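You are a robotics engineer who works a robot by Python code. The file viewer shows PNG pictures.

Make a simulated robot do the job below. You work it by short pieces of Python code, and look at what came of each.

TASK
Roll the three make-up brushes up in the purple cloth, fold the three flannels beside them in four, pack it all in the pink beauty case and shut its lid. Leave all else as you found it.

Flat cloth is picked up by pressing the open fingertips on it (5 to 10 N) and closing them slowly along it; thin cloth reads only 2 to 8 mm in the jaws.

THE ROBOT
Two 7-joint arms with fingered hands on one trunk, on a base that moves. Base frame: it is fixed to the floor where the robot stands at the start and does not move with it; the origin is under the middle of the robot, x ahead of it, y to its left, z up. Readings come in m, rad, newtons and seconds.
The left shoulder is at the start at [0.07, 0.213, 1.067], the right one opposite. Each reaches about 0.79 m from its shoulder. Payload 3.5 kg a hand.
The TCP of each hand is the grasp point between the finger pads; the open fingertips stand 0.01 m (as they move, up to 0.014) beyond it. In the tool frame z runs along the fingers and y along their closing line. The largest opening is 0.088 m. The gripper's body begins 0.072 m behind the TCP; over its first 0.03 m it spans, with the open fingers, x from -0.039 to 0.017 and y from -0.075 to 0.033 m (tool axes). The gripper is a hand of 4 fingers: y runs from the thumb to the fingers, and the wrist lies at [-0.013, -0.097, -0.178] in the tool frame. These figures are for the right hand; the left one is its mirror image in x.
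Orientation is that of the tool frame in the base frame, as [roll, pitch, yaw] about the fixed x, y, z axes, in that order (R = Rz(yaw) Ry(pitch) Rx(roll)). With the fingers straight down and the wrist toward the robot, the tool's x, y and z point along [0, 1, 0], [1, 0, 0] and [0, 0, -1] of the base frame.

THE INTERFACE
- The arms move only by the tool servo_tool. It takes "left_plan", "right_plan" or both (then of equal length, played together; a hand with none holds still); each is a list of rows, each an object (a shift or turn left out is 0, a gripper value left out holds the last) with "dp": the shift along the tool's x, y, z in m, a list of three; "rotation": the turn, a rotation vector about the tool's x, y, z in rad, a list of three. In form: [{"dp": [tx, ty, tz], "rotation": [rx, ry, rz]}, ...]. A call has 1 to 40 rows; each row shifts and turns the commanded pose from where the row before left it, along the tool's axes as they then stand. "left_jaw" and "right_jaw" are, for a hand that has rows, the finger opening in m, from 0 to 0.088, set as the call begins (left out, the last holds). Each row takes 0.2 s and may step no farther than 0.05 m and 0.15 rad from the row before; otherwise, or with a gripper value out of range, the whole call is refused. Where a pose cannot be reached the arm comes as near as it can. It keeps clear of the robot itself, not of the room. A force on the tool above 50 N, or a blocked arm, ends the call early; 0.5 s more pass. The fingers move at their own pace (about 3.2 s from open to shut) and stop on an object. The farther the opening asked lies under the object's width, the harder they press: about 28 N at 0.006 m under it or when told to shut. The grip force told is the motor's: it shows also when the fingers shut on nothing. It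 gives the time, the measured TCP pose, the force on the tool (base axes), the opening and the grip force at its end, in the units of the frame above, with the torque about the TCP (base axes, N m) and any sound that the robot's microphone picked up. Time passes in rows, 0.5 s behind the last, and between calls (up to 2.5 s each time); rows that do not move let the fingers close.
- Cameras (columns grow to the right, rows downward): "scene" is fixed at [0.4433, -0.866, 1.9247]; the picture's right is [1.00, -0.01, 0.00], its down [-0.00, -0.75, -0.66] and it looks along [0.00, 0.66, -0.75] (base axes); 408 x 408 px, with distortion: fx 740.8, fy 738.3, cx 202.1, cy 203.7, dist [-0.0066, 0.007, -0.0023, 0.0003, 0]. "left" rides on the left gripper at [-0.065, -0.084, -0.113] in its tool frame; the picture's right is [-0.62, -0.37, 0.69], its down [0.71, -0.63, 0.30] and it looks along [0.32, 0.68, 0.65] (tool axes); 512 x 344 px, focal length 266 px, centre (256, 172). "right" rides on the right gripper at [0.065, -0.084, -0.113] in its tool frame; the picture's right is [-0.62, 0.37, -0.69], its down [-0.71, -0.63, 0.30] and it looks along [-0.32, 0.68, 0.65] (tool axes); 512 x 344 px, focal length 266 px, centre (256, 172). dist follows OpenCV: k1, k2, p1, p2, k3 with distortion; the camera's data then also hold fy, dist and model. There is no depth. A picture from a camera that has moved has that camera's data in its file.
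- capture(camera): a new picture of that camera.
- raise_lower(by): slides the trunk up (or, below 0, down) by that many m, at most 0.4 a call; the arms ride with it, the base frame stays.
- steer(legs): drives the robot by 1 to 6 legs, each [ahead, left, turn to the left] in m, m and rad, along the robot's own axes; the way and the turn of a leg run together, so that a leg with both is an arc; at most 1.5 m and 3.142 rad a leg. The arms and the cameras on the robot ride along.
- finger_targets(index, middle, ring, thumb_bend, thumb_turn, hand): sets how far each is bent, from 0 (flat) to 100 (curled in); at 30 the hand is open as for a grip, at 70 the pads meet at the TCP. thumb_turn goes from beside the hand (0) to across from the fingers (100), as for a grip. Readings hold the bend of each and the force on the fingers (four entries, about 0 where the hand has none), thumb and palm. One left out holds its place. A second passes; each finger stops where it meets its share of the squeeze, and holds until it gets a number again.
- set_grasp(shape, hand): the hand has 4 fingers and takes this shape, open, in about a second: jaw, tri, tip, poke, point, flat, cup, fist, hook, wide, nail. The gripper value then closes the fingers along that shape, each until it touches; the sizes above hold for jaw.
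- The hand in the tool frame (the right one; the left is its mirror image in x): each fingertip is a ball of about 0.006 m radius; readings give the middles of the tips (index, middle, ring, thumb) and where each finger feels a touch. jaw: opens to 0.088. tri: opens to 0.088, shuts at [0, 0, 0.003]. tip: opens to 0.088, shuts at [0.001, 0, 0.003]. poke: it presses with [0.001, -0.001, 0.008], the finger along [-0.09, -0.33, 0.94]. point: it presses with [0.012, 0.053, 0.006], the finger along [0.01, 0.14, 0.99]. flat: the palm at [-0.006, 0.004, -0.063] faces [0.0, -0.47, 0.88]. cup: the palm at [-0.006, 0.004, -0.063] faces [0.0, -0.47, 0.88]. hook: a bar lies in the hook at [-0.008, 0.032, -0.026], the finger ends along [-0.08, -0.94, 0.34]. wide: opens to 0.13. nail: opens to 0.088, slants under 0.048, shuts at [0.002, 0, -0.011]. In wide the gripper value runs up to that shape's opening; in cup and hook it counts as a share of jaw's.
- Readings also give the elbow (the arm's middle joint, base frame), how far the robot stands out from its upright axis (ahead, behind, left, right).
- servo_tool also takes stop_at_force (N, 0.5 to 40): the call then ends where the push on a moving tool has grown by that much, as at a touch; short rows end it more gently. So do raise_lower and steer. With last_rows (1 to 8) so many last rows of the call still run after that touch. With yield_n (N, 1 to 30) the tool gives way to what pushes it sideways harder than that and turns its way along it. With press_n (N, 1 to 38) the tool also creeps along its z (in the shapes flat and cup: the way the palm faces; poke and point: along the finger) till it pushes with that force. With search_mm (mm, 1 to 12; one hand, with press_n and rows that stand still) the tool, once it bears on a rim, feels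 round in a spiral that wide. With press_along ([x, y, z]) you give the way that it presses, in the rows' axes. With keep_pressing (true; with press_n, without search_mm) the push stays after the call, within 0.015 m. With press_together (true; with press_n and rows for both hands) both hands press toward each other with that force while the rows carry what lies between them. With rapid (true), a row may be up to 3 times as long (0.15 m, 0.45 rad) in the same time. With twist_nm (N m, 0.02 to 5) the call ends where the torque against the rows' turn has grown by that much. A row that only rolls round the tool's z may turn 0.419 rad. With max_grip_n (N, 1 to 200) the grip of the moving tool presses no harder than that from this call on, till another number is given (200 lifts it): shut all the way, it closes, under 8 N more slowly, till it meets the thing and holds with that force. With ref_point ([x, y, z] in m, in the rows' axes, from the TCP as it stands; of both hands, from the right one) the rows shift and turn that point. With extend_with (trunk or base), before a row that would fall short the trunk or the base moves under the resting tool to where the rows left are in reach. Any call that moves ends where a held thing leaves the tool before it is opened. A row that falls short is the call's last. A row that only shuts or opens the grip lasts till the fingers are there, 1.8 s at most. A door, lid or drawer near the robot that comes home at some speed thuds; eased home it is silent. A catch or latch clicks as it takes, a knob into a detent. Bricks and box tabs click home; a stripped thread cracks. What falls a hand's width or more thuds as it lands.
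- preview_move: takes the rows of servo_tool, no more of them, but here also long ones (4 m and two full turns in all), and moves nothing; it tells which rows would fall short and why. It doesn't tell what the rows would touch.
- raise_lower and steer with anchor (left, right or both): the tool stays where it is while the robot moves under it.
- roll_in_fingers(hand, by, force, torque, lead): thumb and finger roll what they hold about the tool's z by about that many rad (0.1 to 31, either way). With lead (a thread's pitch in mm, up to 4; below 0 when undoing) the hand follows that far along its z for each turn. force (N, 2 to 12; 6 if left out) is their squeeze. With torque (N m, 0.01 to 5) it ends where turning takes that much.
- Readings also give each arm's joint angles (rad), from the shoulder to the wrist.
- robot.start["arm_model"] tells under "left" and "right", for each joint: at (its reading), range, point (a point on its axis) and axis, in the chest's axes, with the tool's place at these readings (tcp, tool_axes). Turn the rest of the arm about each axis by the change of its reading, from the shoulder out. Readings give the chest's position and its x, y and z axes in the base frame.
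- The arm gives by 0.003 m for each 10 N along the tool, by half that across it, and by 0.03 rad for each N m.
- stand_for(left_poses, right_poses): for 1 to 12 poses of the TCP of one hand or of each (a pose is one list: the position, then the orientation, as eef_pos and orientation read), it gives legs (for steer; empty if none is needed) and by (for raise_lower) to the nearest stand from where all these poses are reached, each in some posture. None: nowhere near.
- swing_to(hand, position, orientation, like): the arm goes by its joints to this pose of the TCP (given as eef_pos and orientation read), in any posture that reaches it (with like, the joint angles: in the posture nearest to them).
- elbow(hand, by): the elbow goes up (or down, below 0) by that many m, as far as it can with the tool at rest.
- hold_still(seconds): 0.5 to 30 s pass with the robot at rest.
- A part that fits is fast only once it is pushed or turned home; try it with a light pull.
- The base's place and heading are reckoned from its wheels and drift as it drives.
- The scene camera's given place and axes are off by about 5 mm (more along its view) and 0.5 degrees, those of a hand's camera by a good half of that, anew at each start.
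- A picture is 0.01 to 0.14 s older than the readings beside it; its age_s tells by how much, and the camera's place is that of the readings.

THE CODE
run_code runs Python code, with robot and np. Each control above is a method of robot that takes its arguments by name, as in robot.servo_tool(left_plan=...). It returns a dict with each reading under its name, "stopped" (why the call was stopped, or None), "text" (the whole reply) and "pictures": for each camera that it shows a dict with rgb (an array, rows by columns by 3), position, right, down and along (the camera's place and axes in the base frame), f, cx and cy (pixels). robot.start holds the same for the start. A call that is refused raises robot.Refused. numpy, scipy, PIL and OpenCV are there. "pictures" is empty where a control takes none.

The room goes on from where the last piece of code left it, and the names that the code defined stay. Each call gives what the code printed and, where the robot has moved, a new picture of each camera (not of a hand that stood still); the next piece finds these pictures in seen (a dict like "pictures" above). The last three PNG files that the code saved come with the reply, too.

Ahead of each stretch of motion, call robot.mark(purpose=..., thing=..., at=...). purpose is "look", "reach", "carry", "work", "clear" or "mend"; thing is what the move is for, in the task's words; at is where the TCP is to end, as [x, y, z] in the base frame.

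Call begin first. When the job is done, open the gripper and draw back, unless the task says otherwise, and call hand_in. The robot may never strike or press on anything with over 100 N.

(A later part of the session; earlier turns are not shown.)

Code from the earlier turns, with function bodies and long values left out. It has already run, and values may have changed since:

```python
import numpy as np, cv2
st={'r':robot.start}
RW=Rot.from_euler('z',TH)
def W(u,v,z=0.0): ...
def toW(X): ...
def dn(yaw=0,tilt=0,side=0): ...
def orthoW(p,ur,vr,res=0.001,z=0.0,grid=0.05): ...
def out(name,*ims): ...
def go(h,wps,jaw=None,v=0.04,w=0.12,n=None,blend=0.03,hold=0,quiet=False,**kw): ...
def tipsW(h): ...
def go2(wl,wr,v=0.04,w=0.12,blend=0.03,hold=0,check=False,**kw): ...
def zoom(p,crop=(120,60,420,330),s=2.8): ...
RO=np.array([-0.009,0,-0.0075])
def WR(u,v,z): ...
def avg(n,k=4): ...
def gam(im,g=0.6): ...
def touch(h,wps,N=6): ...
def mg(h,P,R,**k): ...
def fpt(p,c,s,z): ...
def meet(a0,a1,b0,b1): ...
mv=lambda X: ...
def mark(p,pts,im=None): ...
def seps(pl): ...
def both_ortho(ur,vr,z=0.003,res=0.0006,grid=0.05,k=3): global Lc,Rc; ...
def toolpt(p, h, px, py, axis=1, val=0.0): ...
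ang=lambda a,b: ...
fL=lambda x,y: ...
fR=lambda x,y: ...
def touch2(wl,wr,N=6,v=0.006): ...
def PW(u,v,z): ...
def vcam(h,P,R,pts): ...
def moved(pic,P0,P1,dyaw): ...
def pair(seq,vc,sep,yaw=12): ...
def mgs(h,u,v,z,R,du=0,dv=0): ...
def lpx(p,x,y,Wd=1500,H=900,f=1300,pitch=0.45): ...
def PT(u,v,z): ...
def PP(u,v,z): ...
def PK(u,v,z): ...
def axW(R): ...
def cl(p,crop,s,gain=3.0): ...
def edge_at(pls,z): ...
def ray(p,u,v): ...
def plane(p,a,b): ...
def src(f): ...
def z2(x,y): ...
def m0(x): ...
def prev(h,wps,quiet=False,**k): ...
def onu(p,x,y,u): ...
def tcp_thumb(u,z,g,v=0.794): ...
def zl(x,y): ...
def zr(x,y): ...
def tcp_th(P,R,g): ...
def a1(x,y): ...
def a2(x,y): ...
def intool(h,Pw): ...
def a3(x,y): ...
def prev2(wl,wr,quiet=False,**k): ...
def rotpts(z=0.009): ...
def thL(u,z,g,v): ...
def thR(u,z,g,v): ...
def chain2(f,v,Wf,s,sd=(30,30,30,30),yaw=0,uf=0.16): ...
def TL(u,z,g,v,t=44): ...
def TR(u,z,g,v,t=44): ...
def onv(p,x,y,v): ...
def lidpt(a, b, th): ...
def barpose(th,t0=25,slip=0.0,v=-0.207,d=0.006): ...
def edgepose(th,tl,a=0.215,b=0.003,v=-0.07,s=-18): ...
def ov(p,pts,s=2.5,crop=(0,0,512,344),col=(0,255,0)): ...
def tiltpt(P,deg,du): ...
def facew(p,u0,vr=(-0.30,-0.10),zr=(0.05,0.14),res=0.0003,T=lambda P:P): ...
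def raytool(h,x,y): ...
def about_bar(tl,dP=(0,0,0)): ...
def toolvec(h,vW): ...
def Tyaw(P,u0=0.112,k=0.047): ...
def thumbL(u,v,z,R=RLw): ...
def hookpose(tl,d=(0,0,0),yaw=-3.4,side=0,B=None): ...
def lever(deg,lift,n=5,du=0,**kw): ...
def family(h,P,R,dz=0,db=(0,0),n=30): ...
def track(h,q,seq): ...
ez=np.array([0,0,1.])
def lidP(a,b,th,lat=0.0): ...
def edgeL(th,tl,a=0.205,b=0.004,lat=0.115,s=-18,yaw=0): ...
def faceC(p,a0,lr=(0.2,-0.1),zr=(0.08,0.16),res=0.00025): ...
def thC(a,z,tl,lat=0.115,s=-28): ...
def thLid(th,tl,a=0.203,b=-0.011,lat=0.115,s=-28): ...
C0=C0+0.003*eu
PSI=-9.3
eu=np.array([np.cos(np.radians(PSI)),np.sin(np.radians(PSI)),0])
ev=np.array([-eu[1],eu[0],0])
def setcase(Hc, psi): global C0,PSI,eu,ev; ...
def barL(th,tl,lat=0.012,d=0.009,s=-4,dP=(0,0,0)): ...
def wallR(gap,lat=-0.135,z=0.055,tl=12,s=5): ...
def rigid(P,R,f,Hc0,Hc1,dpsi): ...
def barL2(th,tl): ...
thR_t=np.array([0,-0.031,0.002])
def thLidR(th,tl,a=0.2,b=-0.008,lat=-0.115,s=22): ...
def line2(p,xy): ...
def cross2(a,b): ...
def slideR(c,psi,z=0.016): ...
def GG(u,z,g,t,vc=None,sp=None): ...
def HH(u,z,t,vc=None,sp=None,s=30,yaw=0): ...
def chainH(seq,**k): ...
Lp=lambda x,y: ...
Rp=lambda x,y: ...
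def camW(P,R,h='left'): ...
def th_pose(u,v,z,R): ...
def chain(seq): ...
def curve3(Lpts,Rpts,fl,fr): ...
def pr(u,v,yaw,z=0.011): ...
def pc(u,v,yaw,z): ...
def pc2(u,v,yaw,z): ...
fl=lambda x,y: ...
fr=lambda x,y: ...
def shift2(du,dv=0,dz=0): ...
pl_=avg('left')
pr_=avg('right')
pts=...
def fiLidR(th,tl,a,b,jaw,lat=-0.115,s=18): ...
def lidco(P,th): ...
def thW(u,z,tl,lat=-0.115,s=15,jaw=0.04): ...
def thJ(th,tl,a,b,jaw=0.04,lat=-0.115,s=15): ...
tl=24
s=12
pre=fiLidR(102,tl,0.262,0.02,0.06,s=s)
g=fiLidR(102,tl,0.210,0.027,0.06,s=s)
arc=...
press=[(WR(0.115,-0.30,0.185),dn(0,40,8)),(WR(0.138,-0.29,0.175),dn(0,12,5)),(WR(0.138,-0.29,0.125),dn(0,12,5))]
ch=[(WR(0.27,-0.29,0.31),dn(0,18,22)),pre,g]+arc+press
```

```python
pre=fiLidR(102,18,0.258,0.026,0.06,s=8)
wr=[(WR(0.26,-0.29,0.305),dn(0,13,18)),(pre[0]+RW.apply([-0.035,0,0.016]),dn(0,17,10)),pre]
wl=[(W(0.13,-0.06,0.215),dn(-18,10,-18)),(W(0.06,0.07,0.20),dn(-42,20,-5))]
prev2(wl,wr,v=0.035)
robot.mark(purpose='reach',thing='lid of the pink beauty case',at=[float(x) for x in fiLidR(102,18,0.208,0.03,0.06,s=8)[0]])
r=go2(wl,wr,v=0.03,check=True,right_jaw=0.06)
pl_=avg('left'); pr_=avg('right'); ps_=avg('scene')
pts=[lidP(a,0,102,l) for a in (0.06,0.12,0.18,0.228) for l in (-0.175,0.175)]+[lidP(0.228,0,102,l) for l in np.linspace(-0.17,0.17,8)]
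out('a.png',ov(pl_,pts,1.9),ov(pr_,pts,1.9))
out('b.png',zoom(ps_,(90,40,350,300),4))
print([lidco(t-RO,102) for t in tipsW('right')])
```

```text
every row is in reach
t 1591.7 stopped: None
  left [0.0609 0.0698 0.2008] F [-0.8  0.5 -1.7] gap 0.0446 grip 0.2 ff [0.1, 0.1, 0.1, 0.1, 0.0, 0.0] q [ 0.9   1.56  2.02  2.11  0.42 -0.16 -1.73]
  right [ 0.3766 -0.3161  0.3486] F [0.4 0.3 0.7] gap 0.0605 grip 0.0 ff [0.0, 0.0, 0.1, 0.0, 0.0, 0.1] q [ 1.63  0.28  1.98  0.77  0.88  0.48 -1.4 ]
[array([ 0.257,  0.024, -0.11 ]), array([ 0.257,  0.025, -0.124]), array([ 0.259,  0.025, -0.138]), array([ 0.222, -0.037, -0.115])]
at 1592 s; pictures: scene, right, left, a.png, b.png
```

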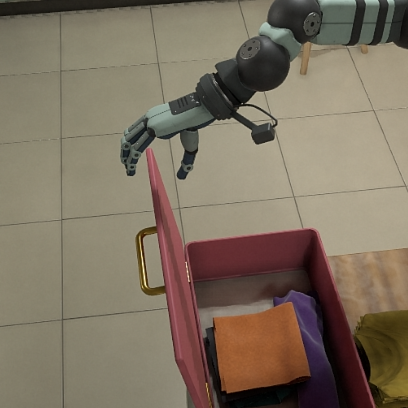

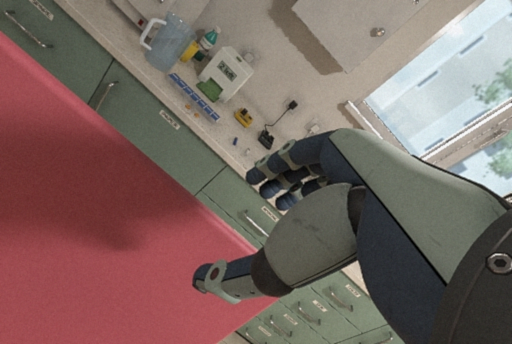

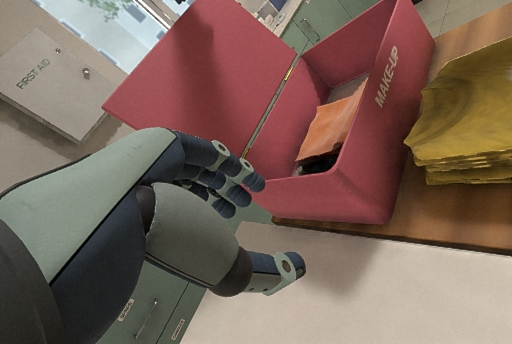

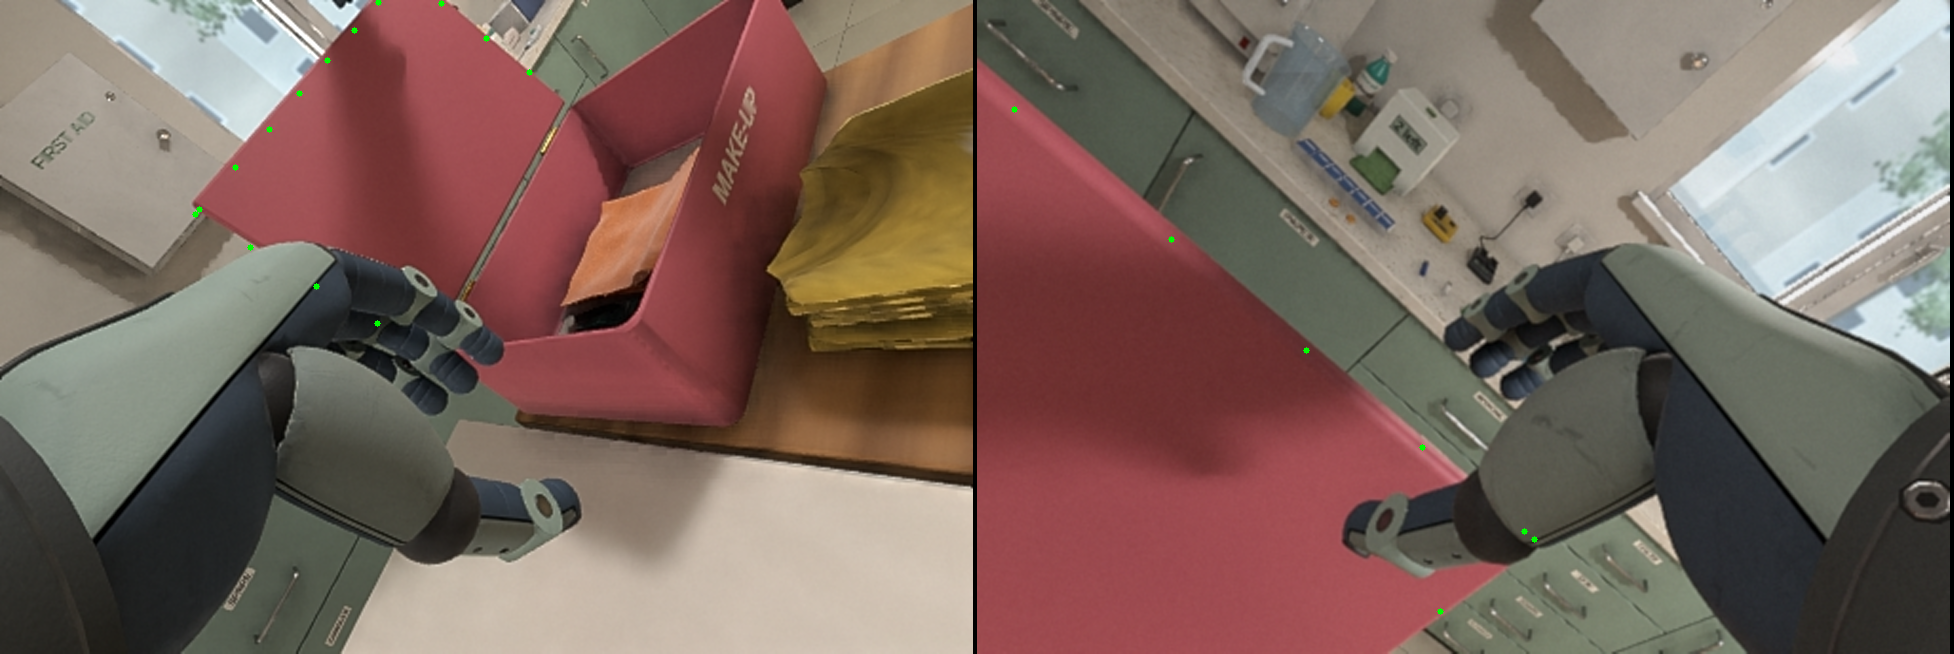

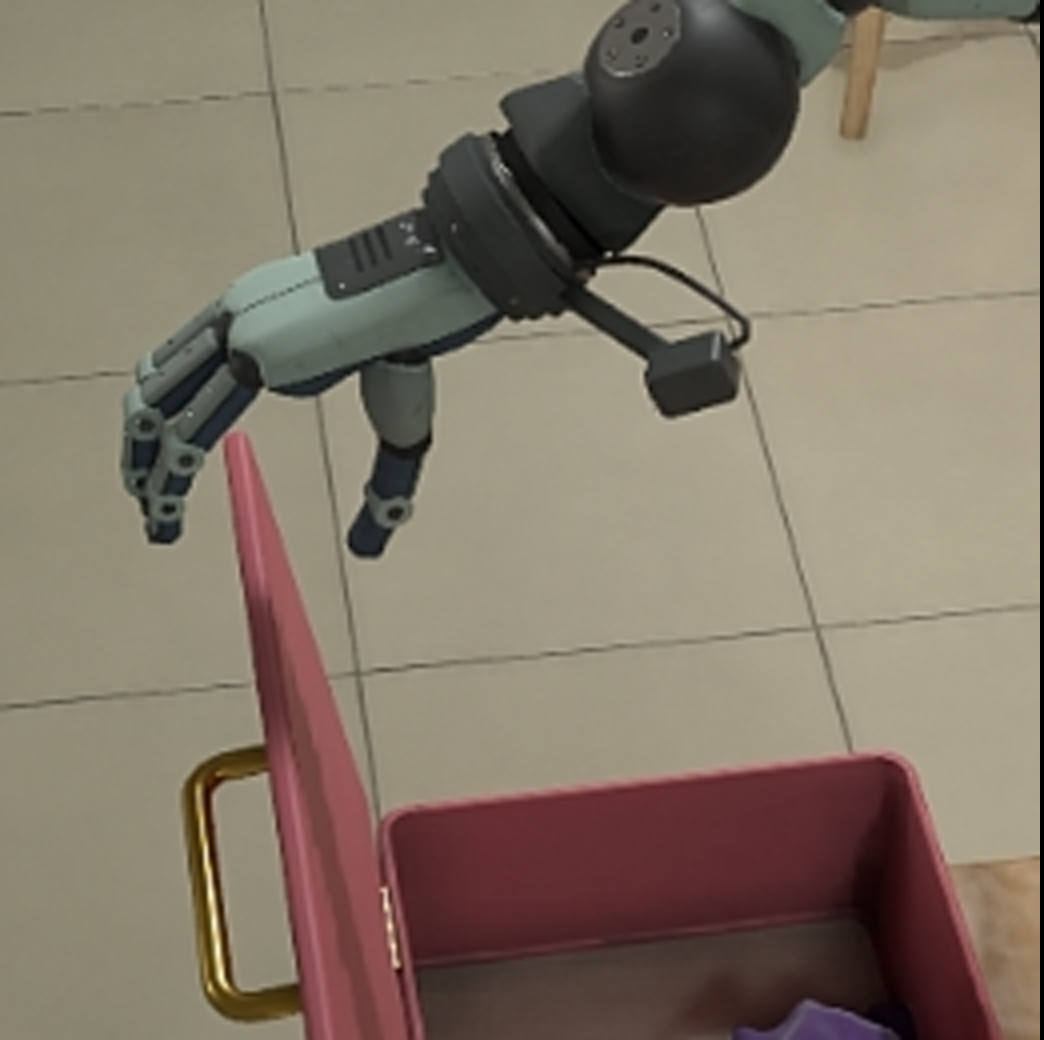

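```python
g=fiLidR(102,18,0.209,0.028,0.06,s=8)
r=go('right',[g],v=0.012,stop_at_force=4)
print([lidco(t-RO,102) for t in tipsW('right')])
if r['stopped'] is None:
    arc1=[fiLidR(98,19,0.209,0.019,0.052,s=8),fiLidR(92,21,0.210,0.017,0.04,s=8),fiLidR(86,23,0.211,0.017,0.035,s=8),thJ(80,27,0.200,-0.007,jaw=0.035,s=8)]
    robot.mark(purpose='work',thing='lid of the pink beauty case',at=[float(x) for x in arc1[-1][0]])
    r=go('right',arc1,jaw=0.035,v=0.010,w=0.05,blend=0.006)
    print([lidco(t-RO,80) for t in tipsW('right')])
pl_=avg('left',2); pr_=avg('right',2); ps_=avg('scene',2)
pts=[lidP(a,0,80,l) for a in (0.06,0.12,0.18,0.228) for l in (-0.175,0.175)]+[lidP(0.228,0,80,l) for l in np.linspace(-0.17,0.17,8)]
out('a.png',ov(pl_,pts,1.9),ov(pr_,pts,1.9))
out('b.png',zoom(ps_,(120,40,380,300),4))
```

```text
t 1594.0 stopped: None
  right [ 0.3693 -0.3153  0.3002] F [0.6 0.2 0.8] gap 0.0605 grip 0.0 ff [0.0, 0.1, 0.0, 0.1, 0.0, 0.1] q [ 1.53  0.35  1.92  0.91  0.81  0.51 -1.36]
[array([ 0.208,  0.027, -0.109]), array([ 0.208,  0.028, -0.123]), array([ 0.21 ,  0.028, -0.137]), array([ 0.173, -0.034, -0.114])]
t 1596.8 stopped: None
  right [ 0.3142 -0.3148  0.3182] F [0.9 0.3 0.6] gap 0.0359 grip 0.0 ff [0.0, 0.0, 0.0, 0.0, 0.0, 0.1] q [ 1.44  0.59  1.94  1.47  0.77  0.74 -1.2 ]
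[array([ 0.213,  0.04 , -0.109]), array([ 0.212,  0.041, -0.122]), array([ 0.214,  0.042, -0.137]), array([ 0.2  , -0.006, -0.114])]
at 1597 s; pictures: scene, right, a.png, b.png
```

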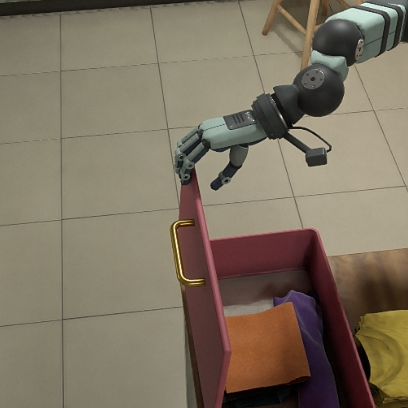

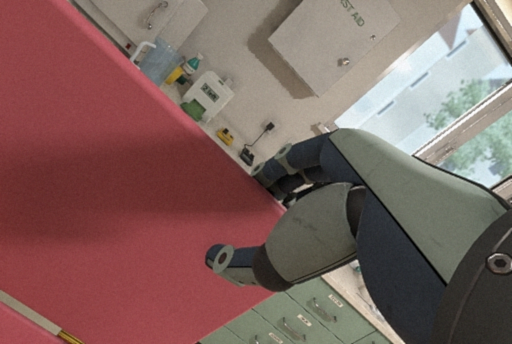

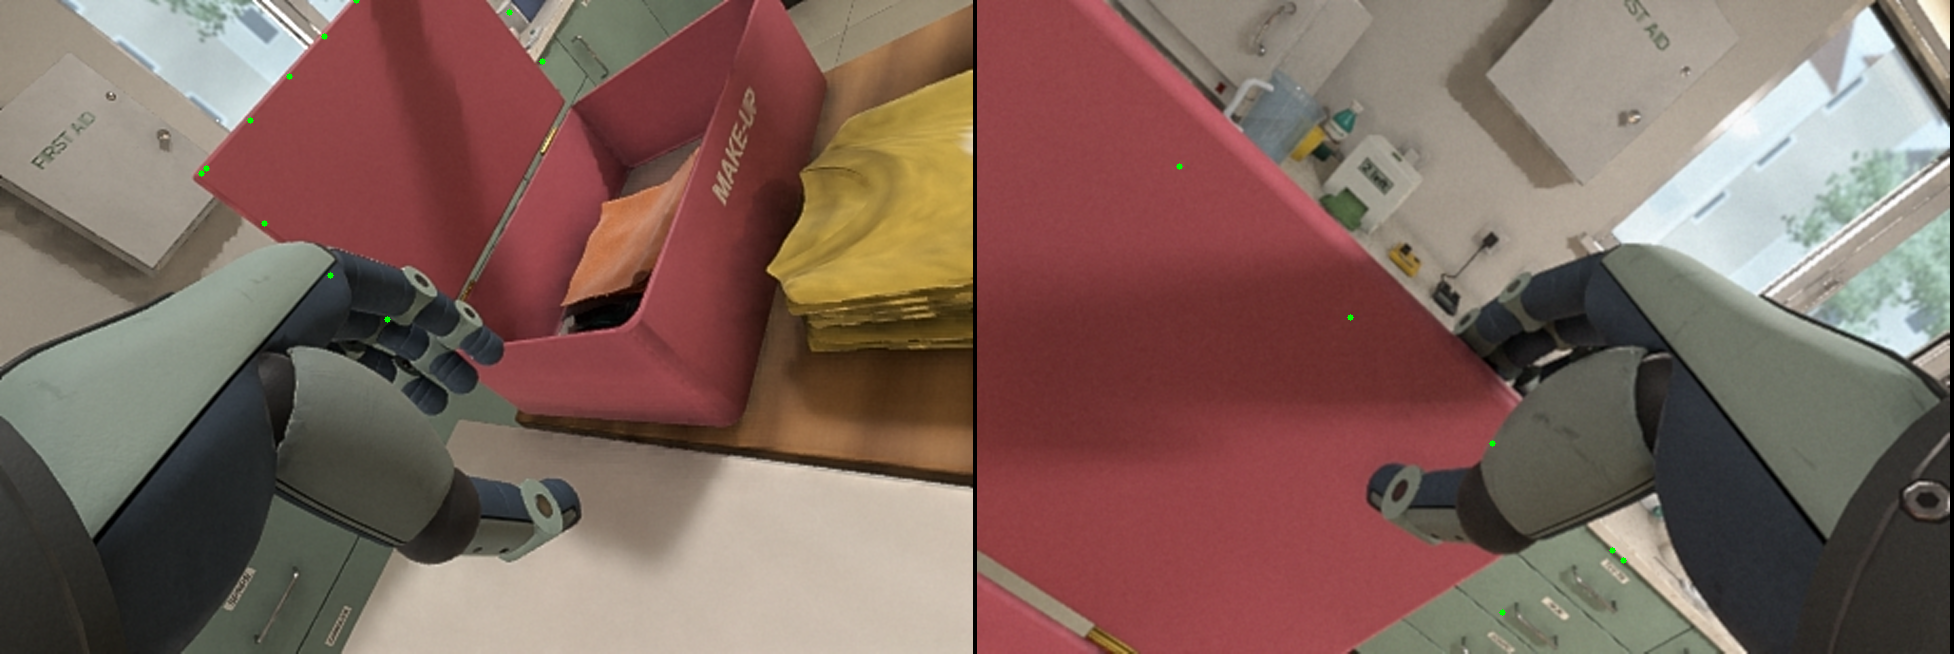

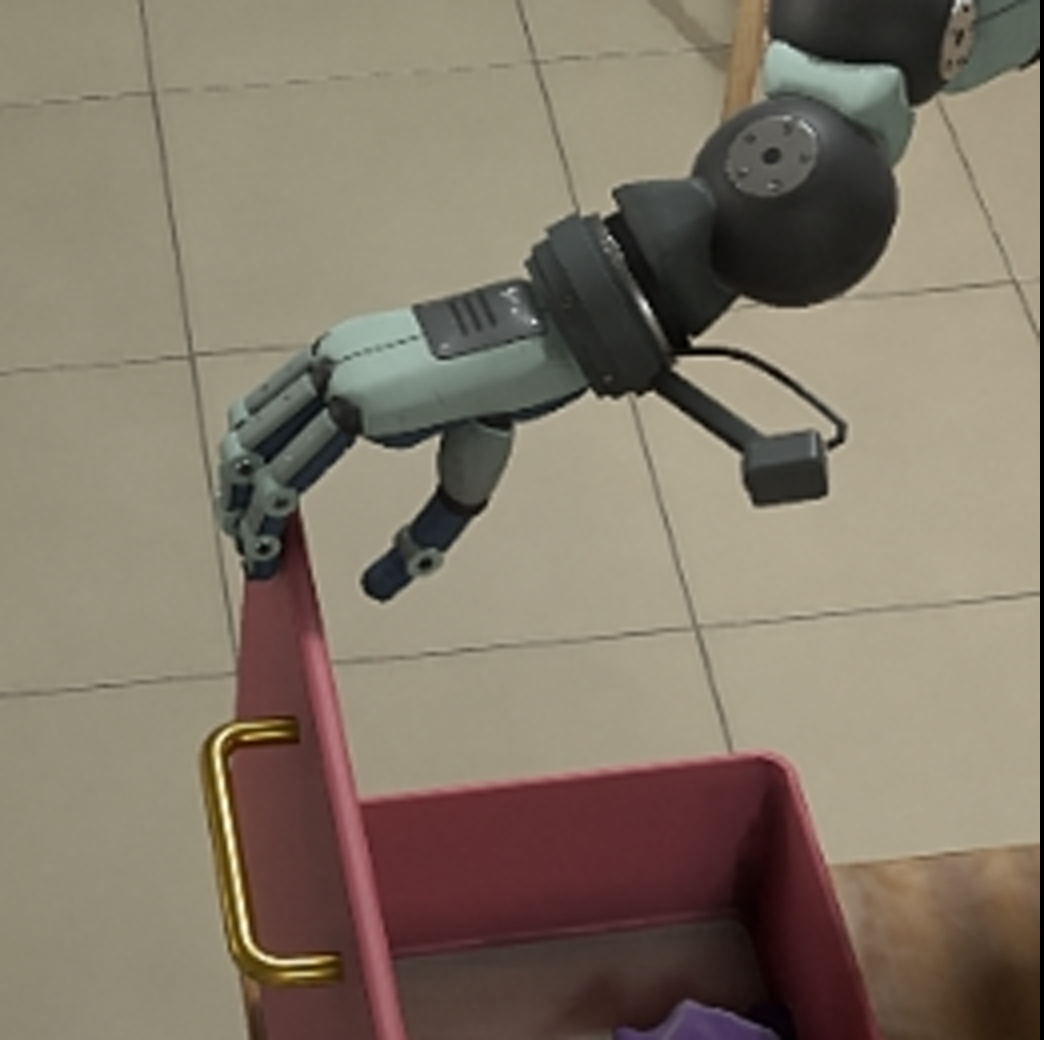

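```python
J=0.035
arc2=[thJ(72,32,0.200,-0.007,J,s=8),thJ(64,38,0.201,-0.008,J,s=9),thJ(56,45,0.202,-0.009,J,s=10),thJ(47,52,0.203,-0.010,J,s=11),thJ(38,58,0.204,-0.011,J,s=12),thJ(29,62,0.205,-0.012,J,s=12)]
arc3=[thJ(21,64,0.207,-0.014,J,s=12),thJ(14,65,0.209,-0.016,J,s=12),thW(0.135,0.134,65,s=12,jaw=J)]
prev('right',arc2+arc3,v=0.014,w=0.06,blend=0.006)
robot.mark(purpose='work',thing='lid of the pink beauty case',at=[float(x) for x in arc3[-1][0]])
r=go('right',arc2,v=0.012,w=0.05,blend=0.006)
print([lidco(t-RO,29) for t in tipsW('right')])
pl_=avg('left',2); pr_=avg('right',2); ps_=avg('scene',2)
pts=[lidP(a,0,29,l) for a in (0.06,0.12,0.18,0.228) for l in (-0.175,0.175)]+[lidP(0.228,0,29,l) for l in np.linspace(-0.17,0.17,8)]
out('a.png',ov(pl_,pts,1.9),ov(pr_,pts,1.9))
out('b.png',zoom(ps_,(160,120,408,408),3.6))
```

```text
21 every row is in reach
t 1600.8 stopped: None
  right [ 0.1593 -0.3166  0.221 ] F [0.4 0.7 0.1] gap 0.0354 grip 0.0 ff [0.0, 0.1, 0.1, 0.1, 0.6, 0.0] q [ 0.88  0.76  1.34  1.99 -1.34  0.5  -2.5 ]
[array([ 0.205,  0.036, -0.11 ]), array([ 0.203,  0.037, -0.124]), array([ 0.203,  0.038, -0.139]), array([ 0.205, -0.012, -0.115])]
at 1601 s; pictures: scene, right, a.png, b.png
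```

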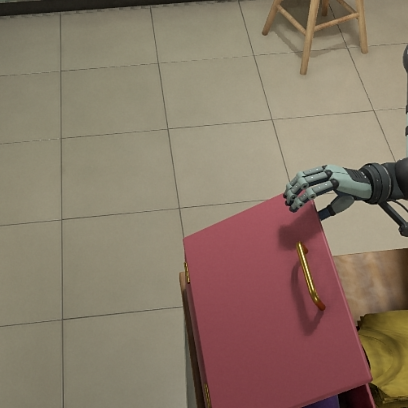

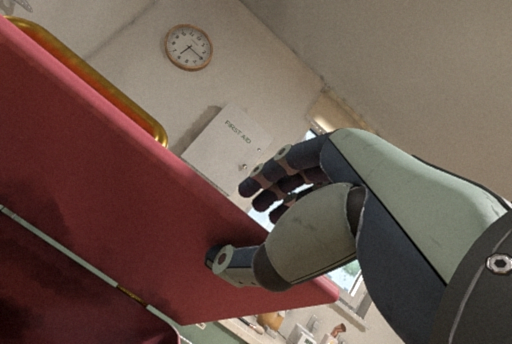

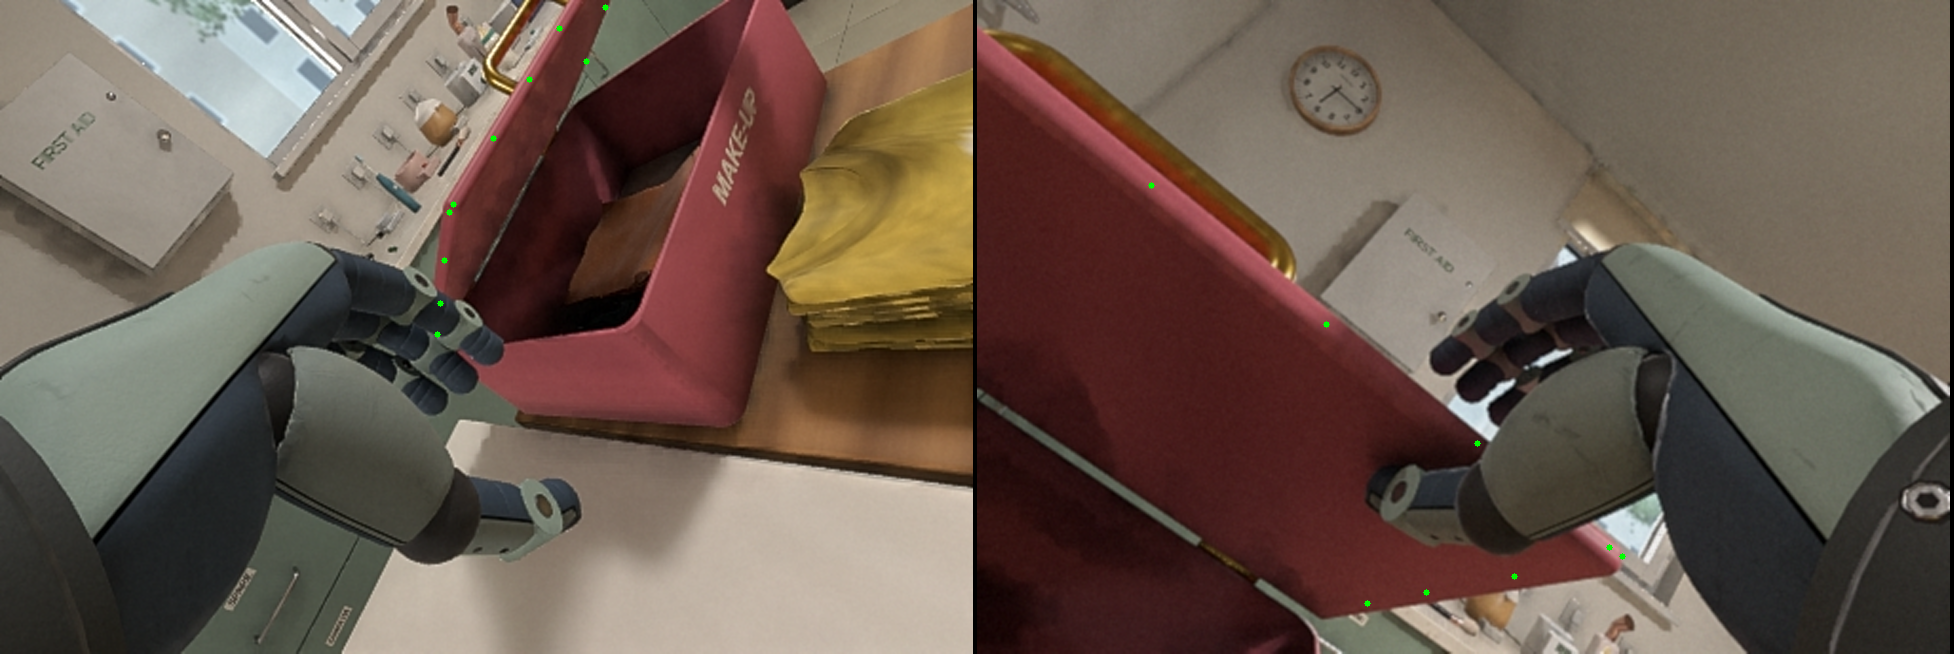

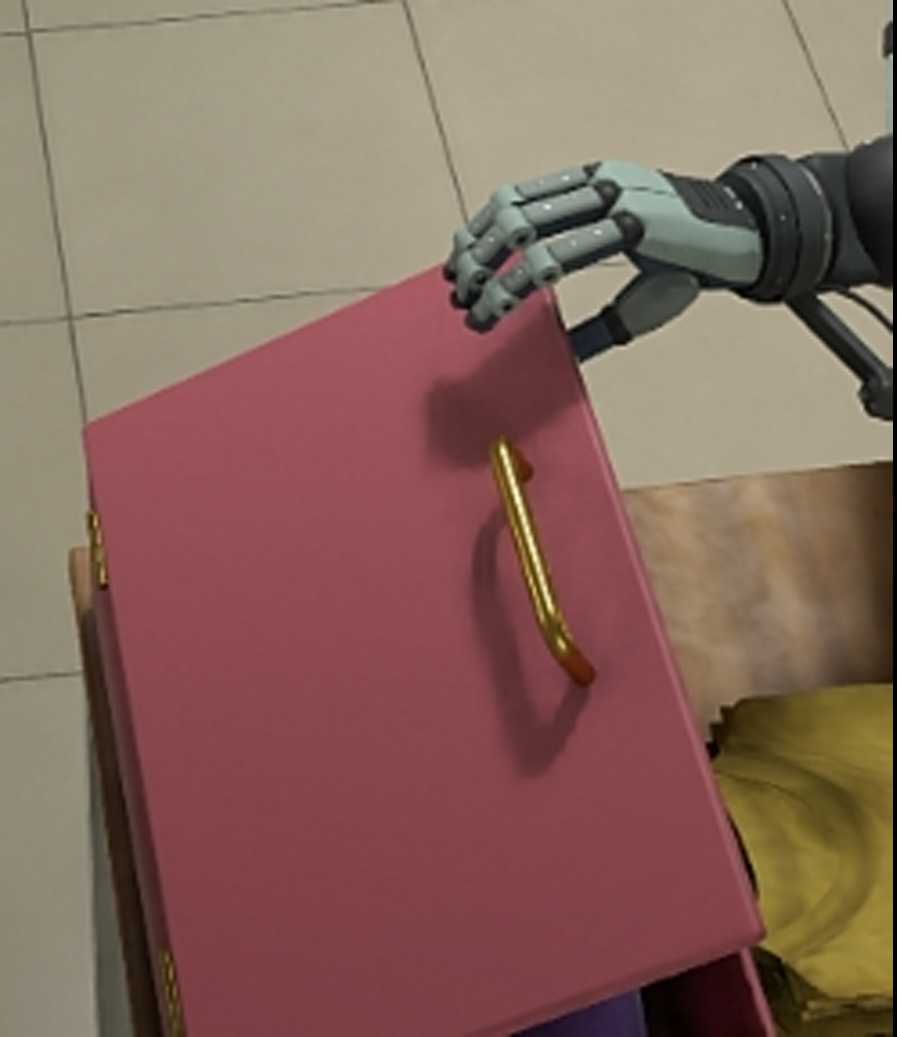

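```python
arc3=[thJ(21,64,0.208,-0.013,J,s=12),thJ(14,65,0.211,-0.015,J,s=12),thW(0.131,0.134,64,s=12,jaw=J),thW(0.116,0.133,63,s=12,jaw=J),thW(0.092,0.135,60,s=12,jaw=J)]
press=[(WR(0.10,-0.305,0.178),dn(0,42,9)),(WR(0.134,-0.292,0.170),dn(0,14,5))]
prev('right',arc3+press+[(WR(0.134,-0.292,0.125),dn(0,14,5))],v=0.014,w=0.08,blend=0.006)
robot.mark(purpose='work',thing='lid of the pink beauty case',at=[float(x) for x in arc3[-1][0]])
r=go('right',arc3,v=0.009,w=0.05,blend=0.006)
print([l for l in r['text'].split('\n') if 'sound' in l or 'heard' in l or 'thud' in l or 'click' in l])
print(tipsW('right')-RO)
pl_=avg('left'); pr_=avg('right'); ps_=avg('scene',2)
out('a.png',zoom(pl_,(0,0,512,344),1.9),zoom(pr_,(0,0,512,344),1.9))
out('b.png',np.vstack([faceC(pl_,0.231,(0.2,-0.2)),faceC(pr_,0.231,(0.2,-0.2))]))
```

```text
23 every row is in reach
t 1604.2 stopped: None
  right [ 0.0935 -0.3166  0.15  ] F [0.9 0.5 0.7] gap 0.0346 grip 0.0 ff [0.0, 0.0, 0.0, 0.0, 0.0, 0.0] q [ 0.43  0.75  1.59  1.99 -1.3   0.23 -2.63]
[]
[[ 0.116  -0.3105  0.1765]
 [ 0.1183 -0.3245  0.176 ]
 [ 0.119  -0.339   0.1774]
 [ 0.0934 -0.3161  0.1348]]
at 1604 s; pictures: scene, right, a.png, b.png
```

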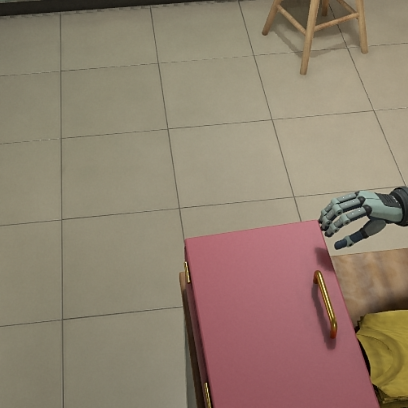

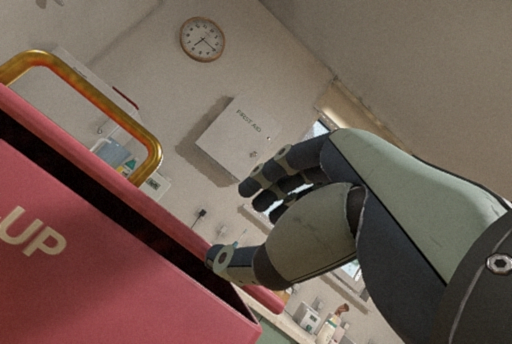

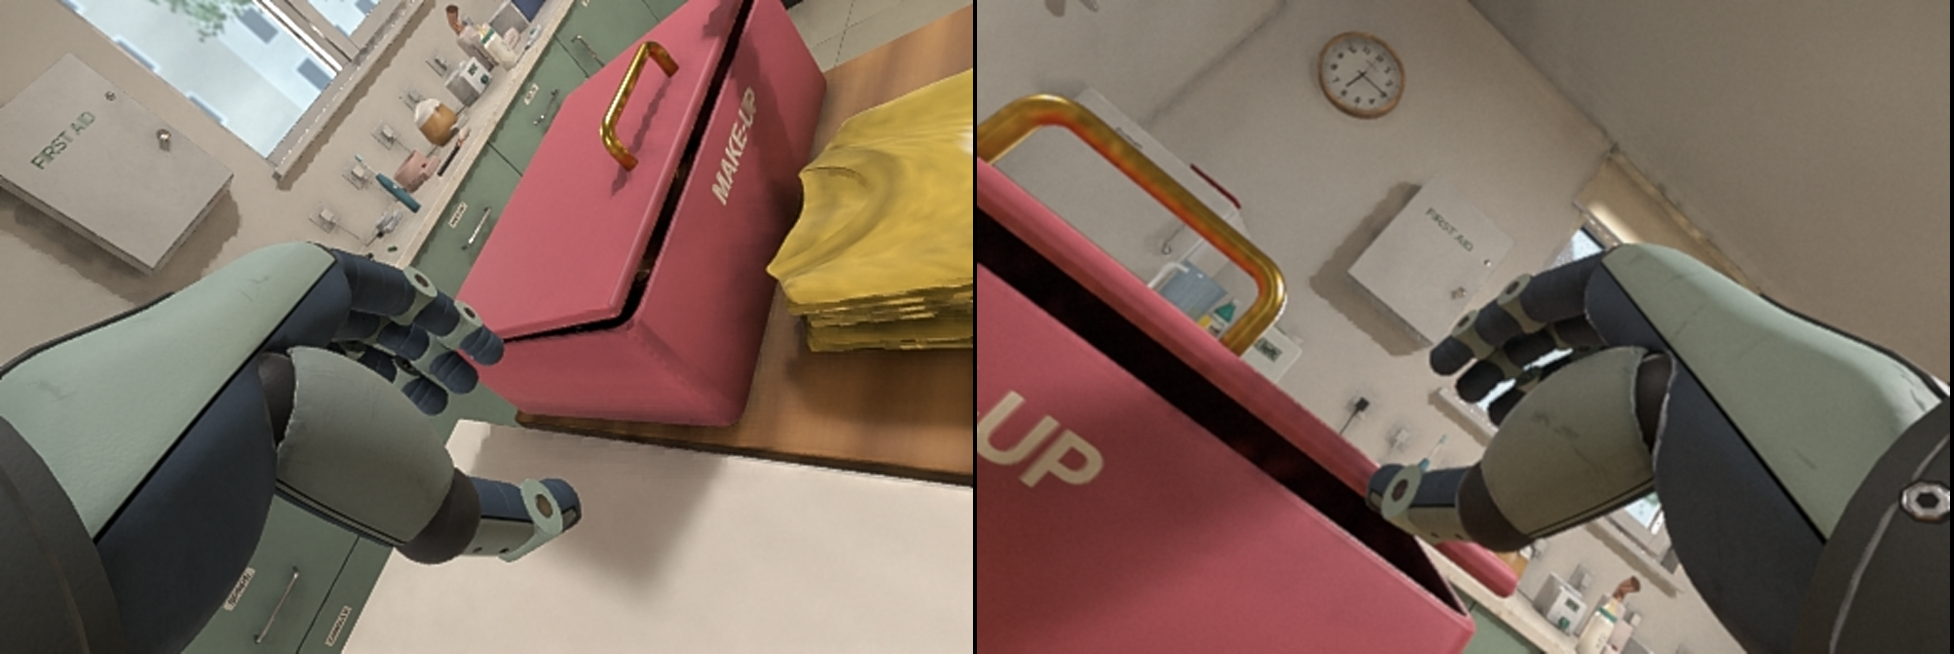

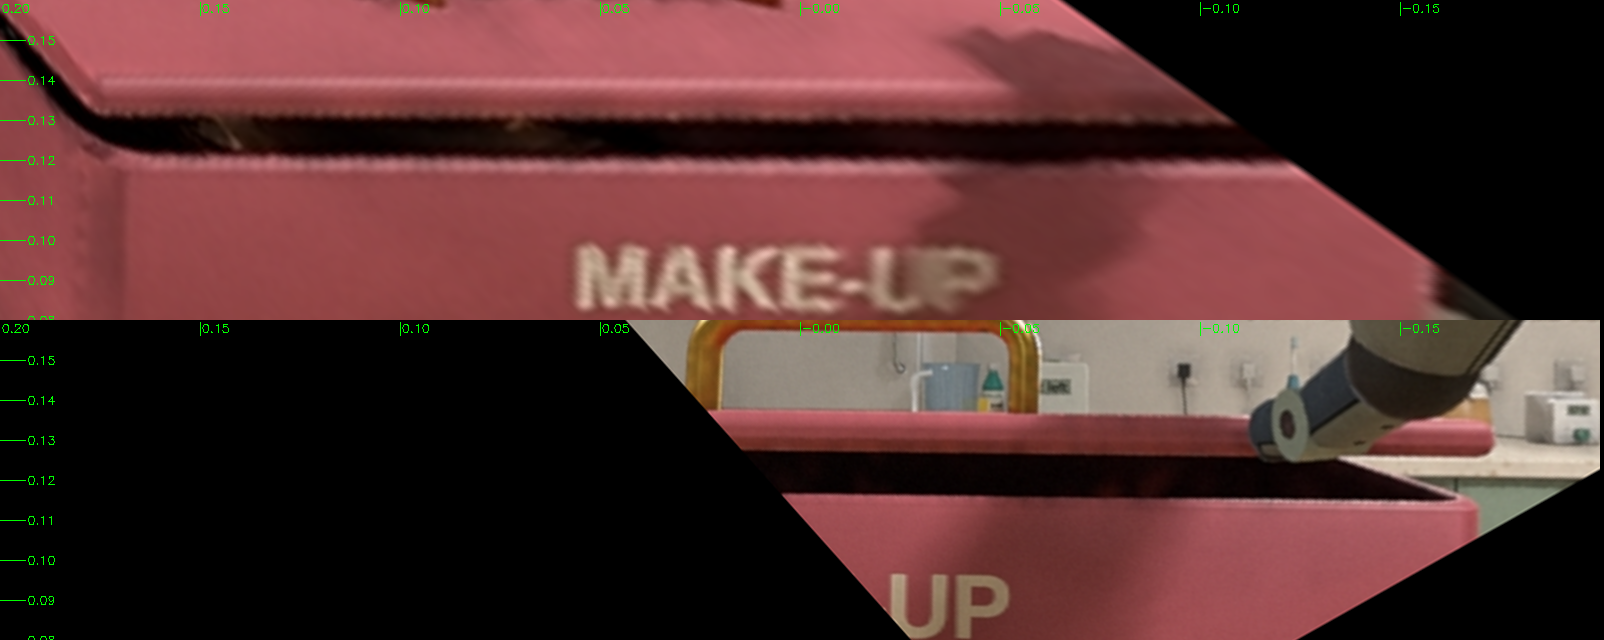

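```python
press=[(WR(0.098,-0.308,0.178),dn(0,40,8)),(WR(0.128,-0.296,0.178),dn(0,12,3)),(WR(0.137,-0.292,0.158),dn(0,2,0))]
prev('right',press+[(WR(0.137,-0.292,0.12),dn(0,2,0))],v=0.02,w=0.12,blend=0.012)
robot.mark(purpose='reach',thing='lid of the pink beauty case',at=[float(x) for x in press[-1][0]])
r=go('right',press,jaw=0.0,v=0.02,w=0.11,blend=0.012)
print(tipsW('right')-RO)
pl_=avg('left'); pr_=avg('right'); ps_=avg('scene',2)
out('a.png',zoom(pl_,(0,0,512,344),1.9),zoom(pr_,(0,0,512,344),1.9))
out('b.png',zoom(ps_,(160,120,408,408),3.6))
```

```text
12 every row is in reach
t 1606.8 stopped: None
  right [ 0.128  -0.2913  0.1505] F [0.4 0.1 0.8] gap 0.0 grip 2.8 ff [0.0, 0.0, 0.0, 0.0, 0.0, 0.1] q [ 0.41  0.22  2.55  1.99 -0.35  1.65 -2.88]
[[ 0.1364 -0.2865  0.1544]
 [ 0.1374 -0.3006  0.1546]
 [ 0.14   -0.314   0.1585]
 [ 0.1313 -0.2929  0.1554]]
at 1607 s; pictures: scene, right, a.png, b.png
```

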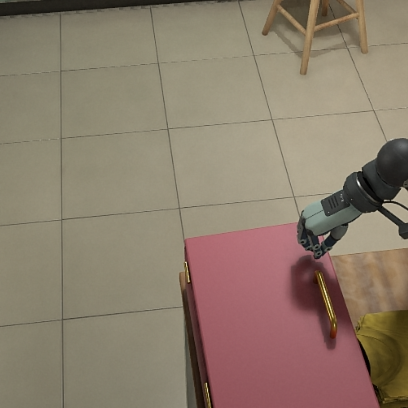

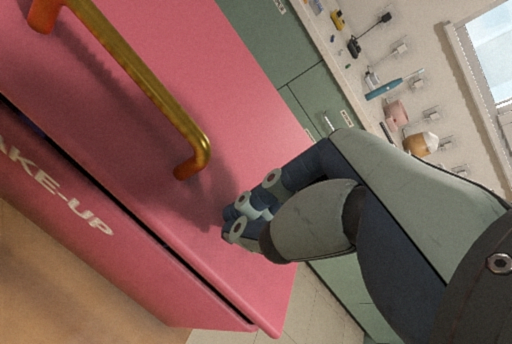

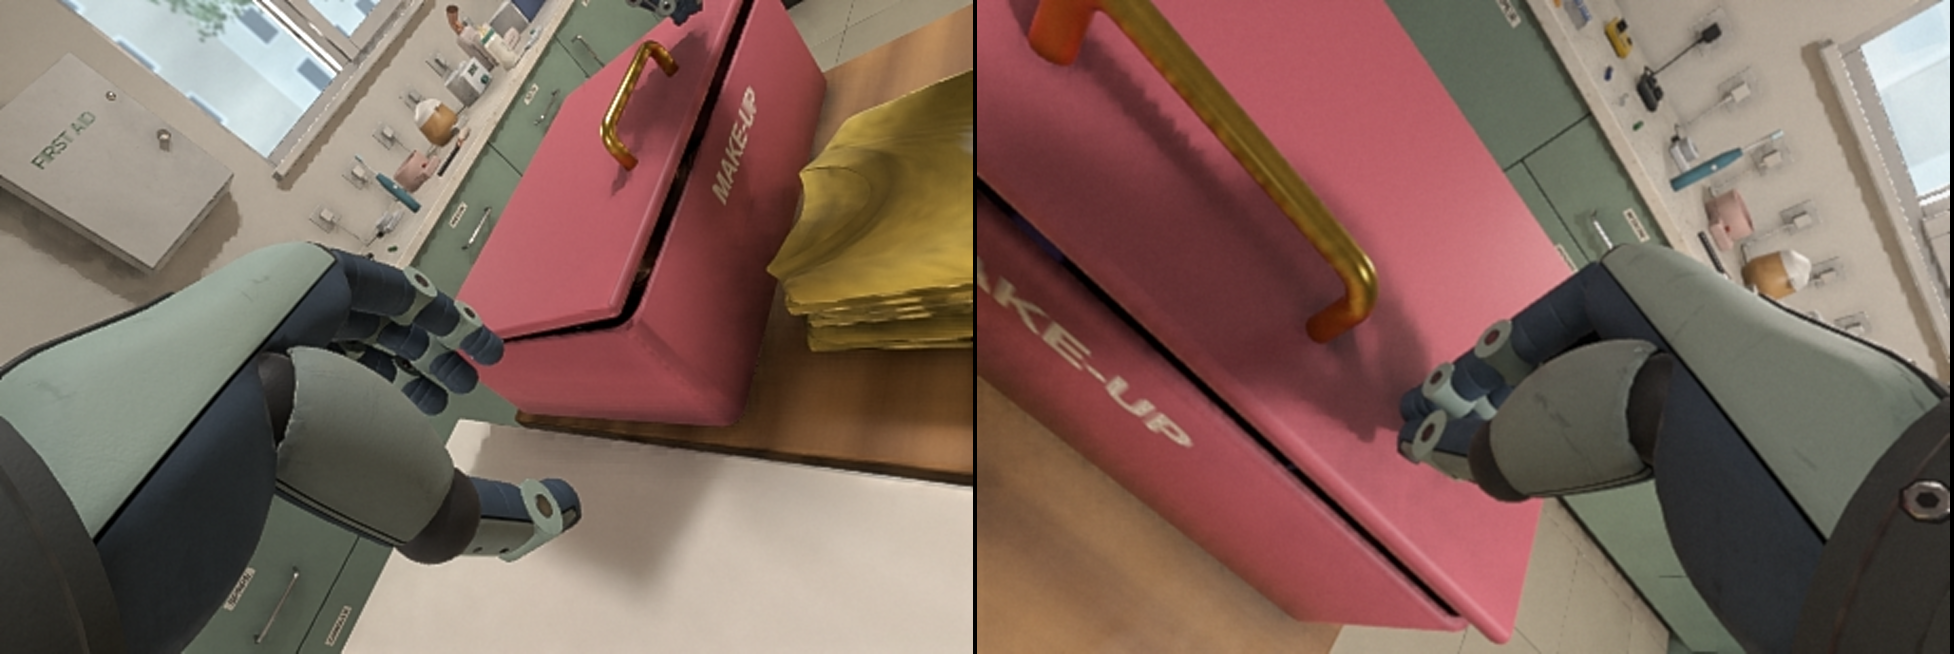

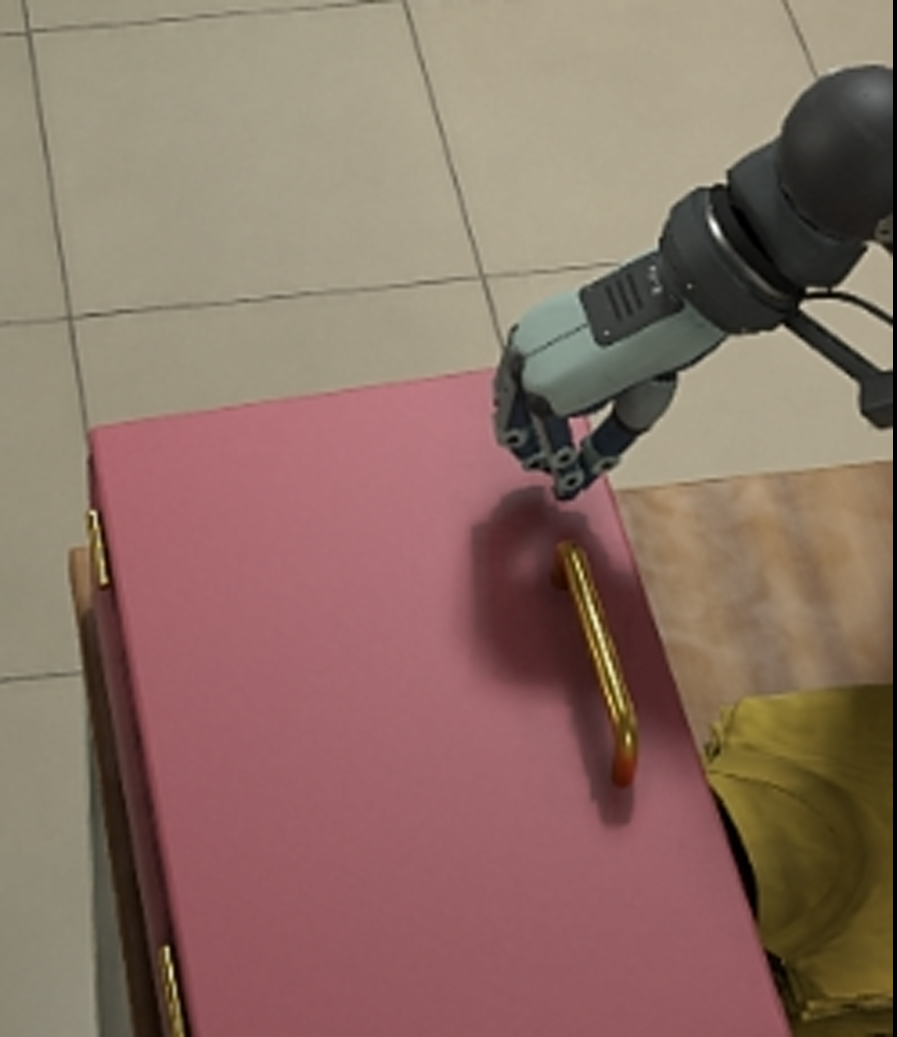

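```python
tgt=(WR(0.137,-0.292,0.124),dn(0,2,0))
prev('right',[tgt],v=0.003)
robot.mark(purpose='work',thing='lid of the pink beauty case',at=[float(x) for x in WR(0.137,-0.292,0.134)])
r=go('right',[tgt],v=0.003,stop_at_force=28)
print(r['text'][:300]); print([l for l in r['text'].split('\n') if any(k in l for k in ('sound','heard','thud','click','touch'))])
print(tipsW('right')-RO)
pl_=avg('left'); pr_=avg('right')
out('a.png',zoom(pl_,(0,0,512,344),1.9),zoom(pr_,(0,0,512,344),1.9))
out('b.png',np.vstack([faceC(pl_,0.231,(0.2,-0.2)),faceC(pr_,0.231,(0.2,-0.2))]))
```

```text
13 every row is in reach
t 1610.6 stopped: None ('heard', 'click')
  right [ 0.1282 -0.2898  0.1274] F [-2.6  1.9 20.4] gap 0.0 grip 11.0 ff [0.0, 0.1, 0.1, 0.1, 32.7, 0.0] q [ 0.36  0.21  2.57  1.95 -0.35  1.56 -2.88]
t: 1610.6
left_eef_pos: [0.7675, -0.4822, 1.0442]
left_orientation: [2.79, 0.075, -2.207]
left_force: [1.2, -0.4, -2.0]
left_ft_torque: [0.18, 0.21, 0.05]
left_finger_gap: 0.0446
left_gripper_force: 0.1
left_shape: jaw
left_bend: [50.0, 50.0, 49.0, 50.0, 100.0]
left_finger forces: [0.0, 0.1, 0.1, 0.
['right_touch: [-, -, -, [0.0003, -0.0022, 0.0062]]', 'heard: click']
[[ 0.1381 -0.2843  0.1321]
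 [ 0.1383 -0.3002  0.1326]
 [ 0.1401 -0.3125  0.135 ]
 [ 0.1367 -0.2919  0.1338]]
at 1611 s; pictures: scene, right, a.png, b.png
```

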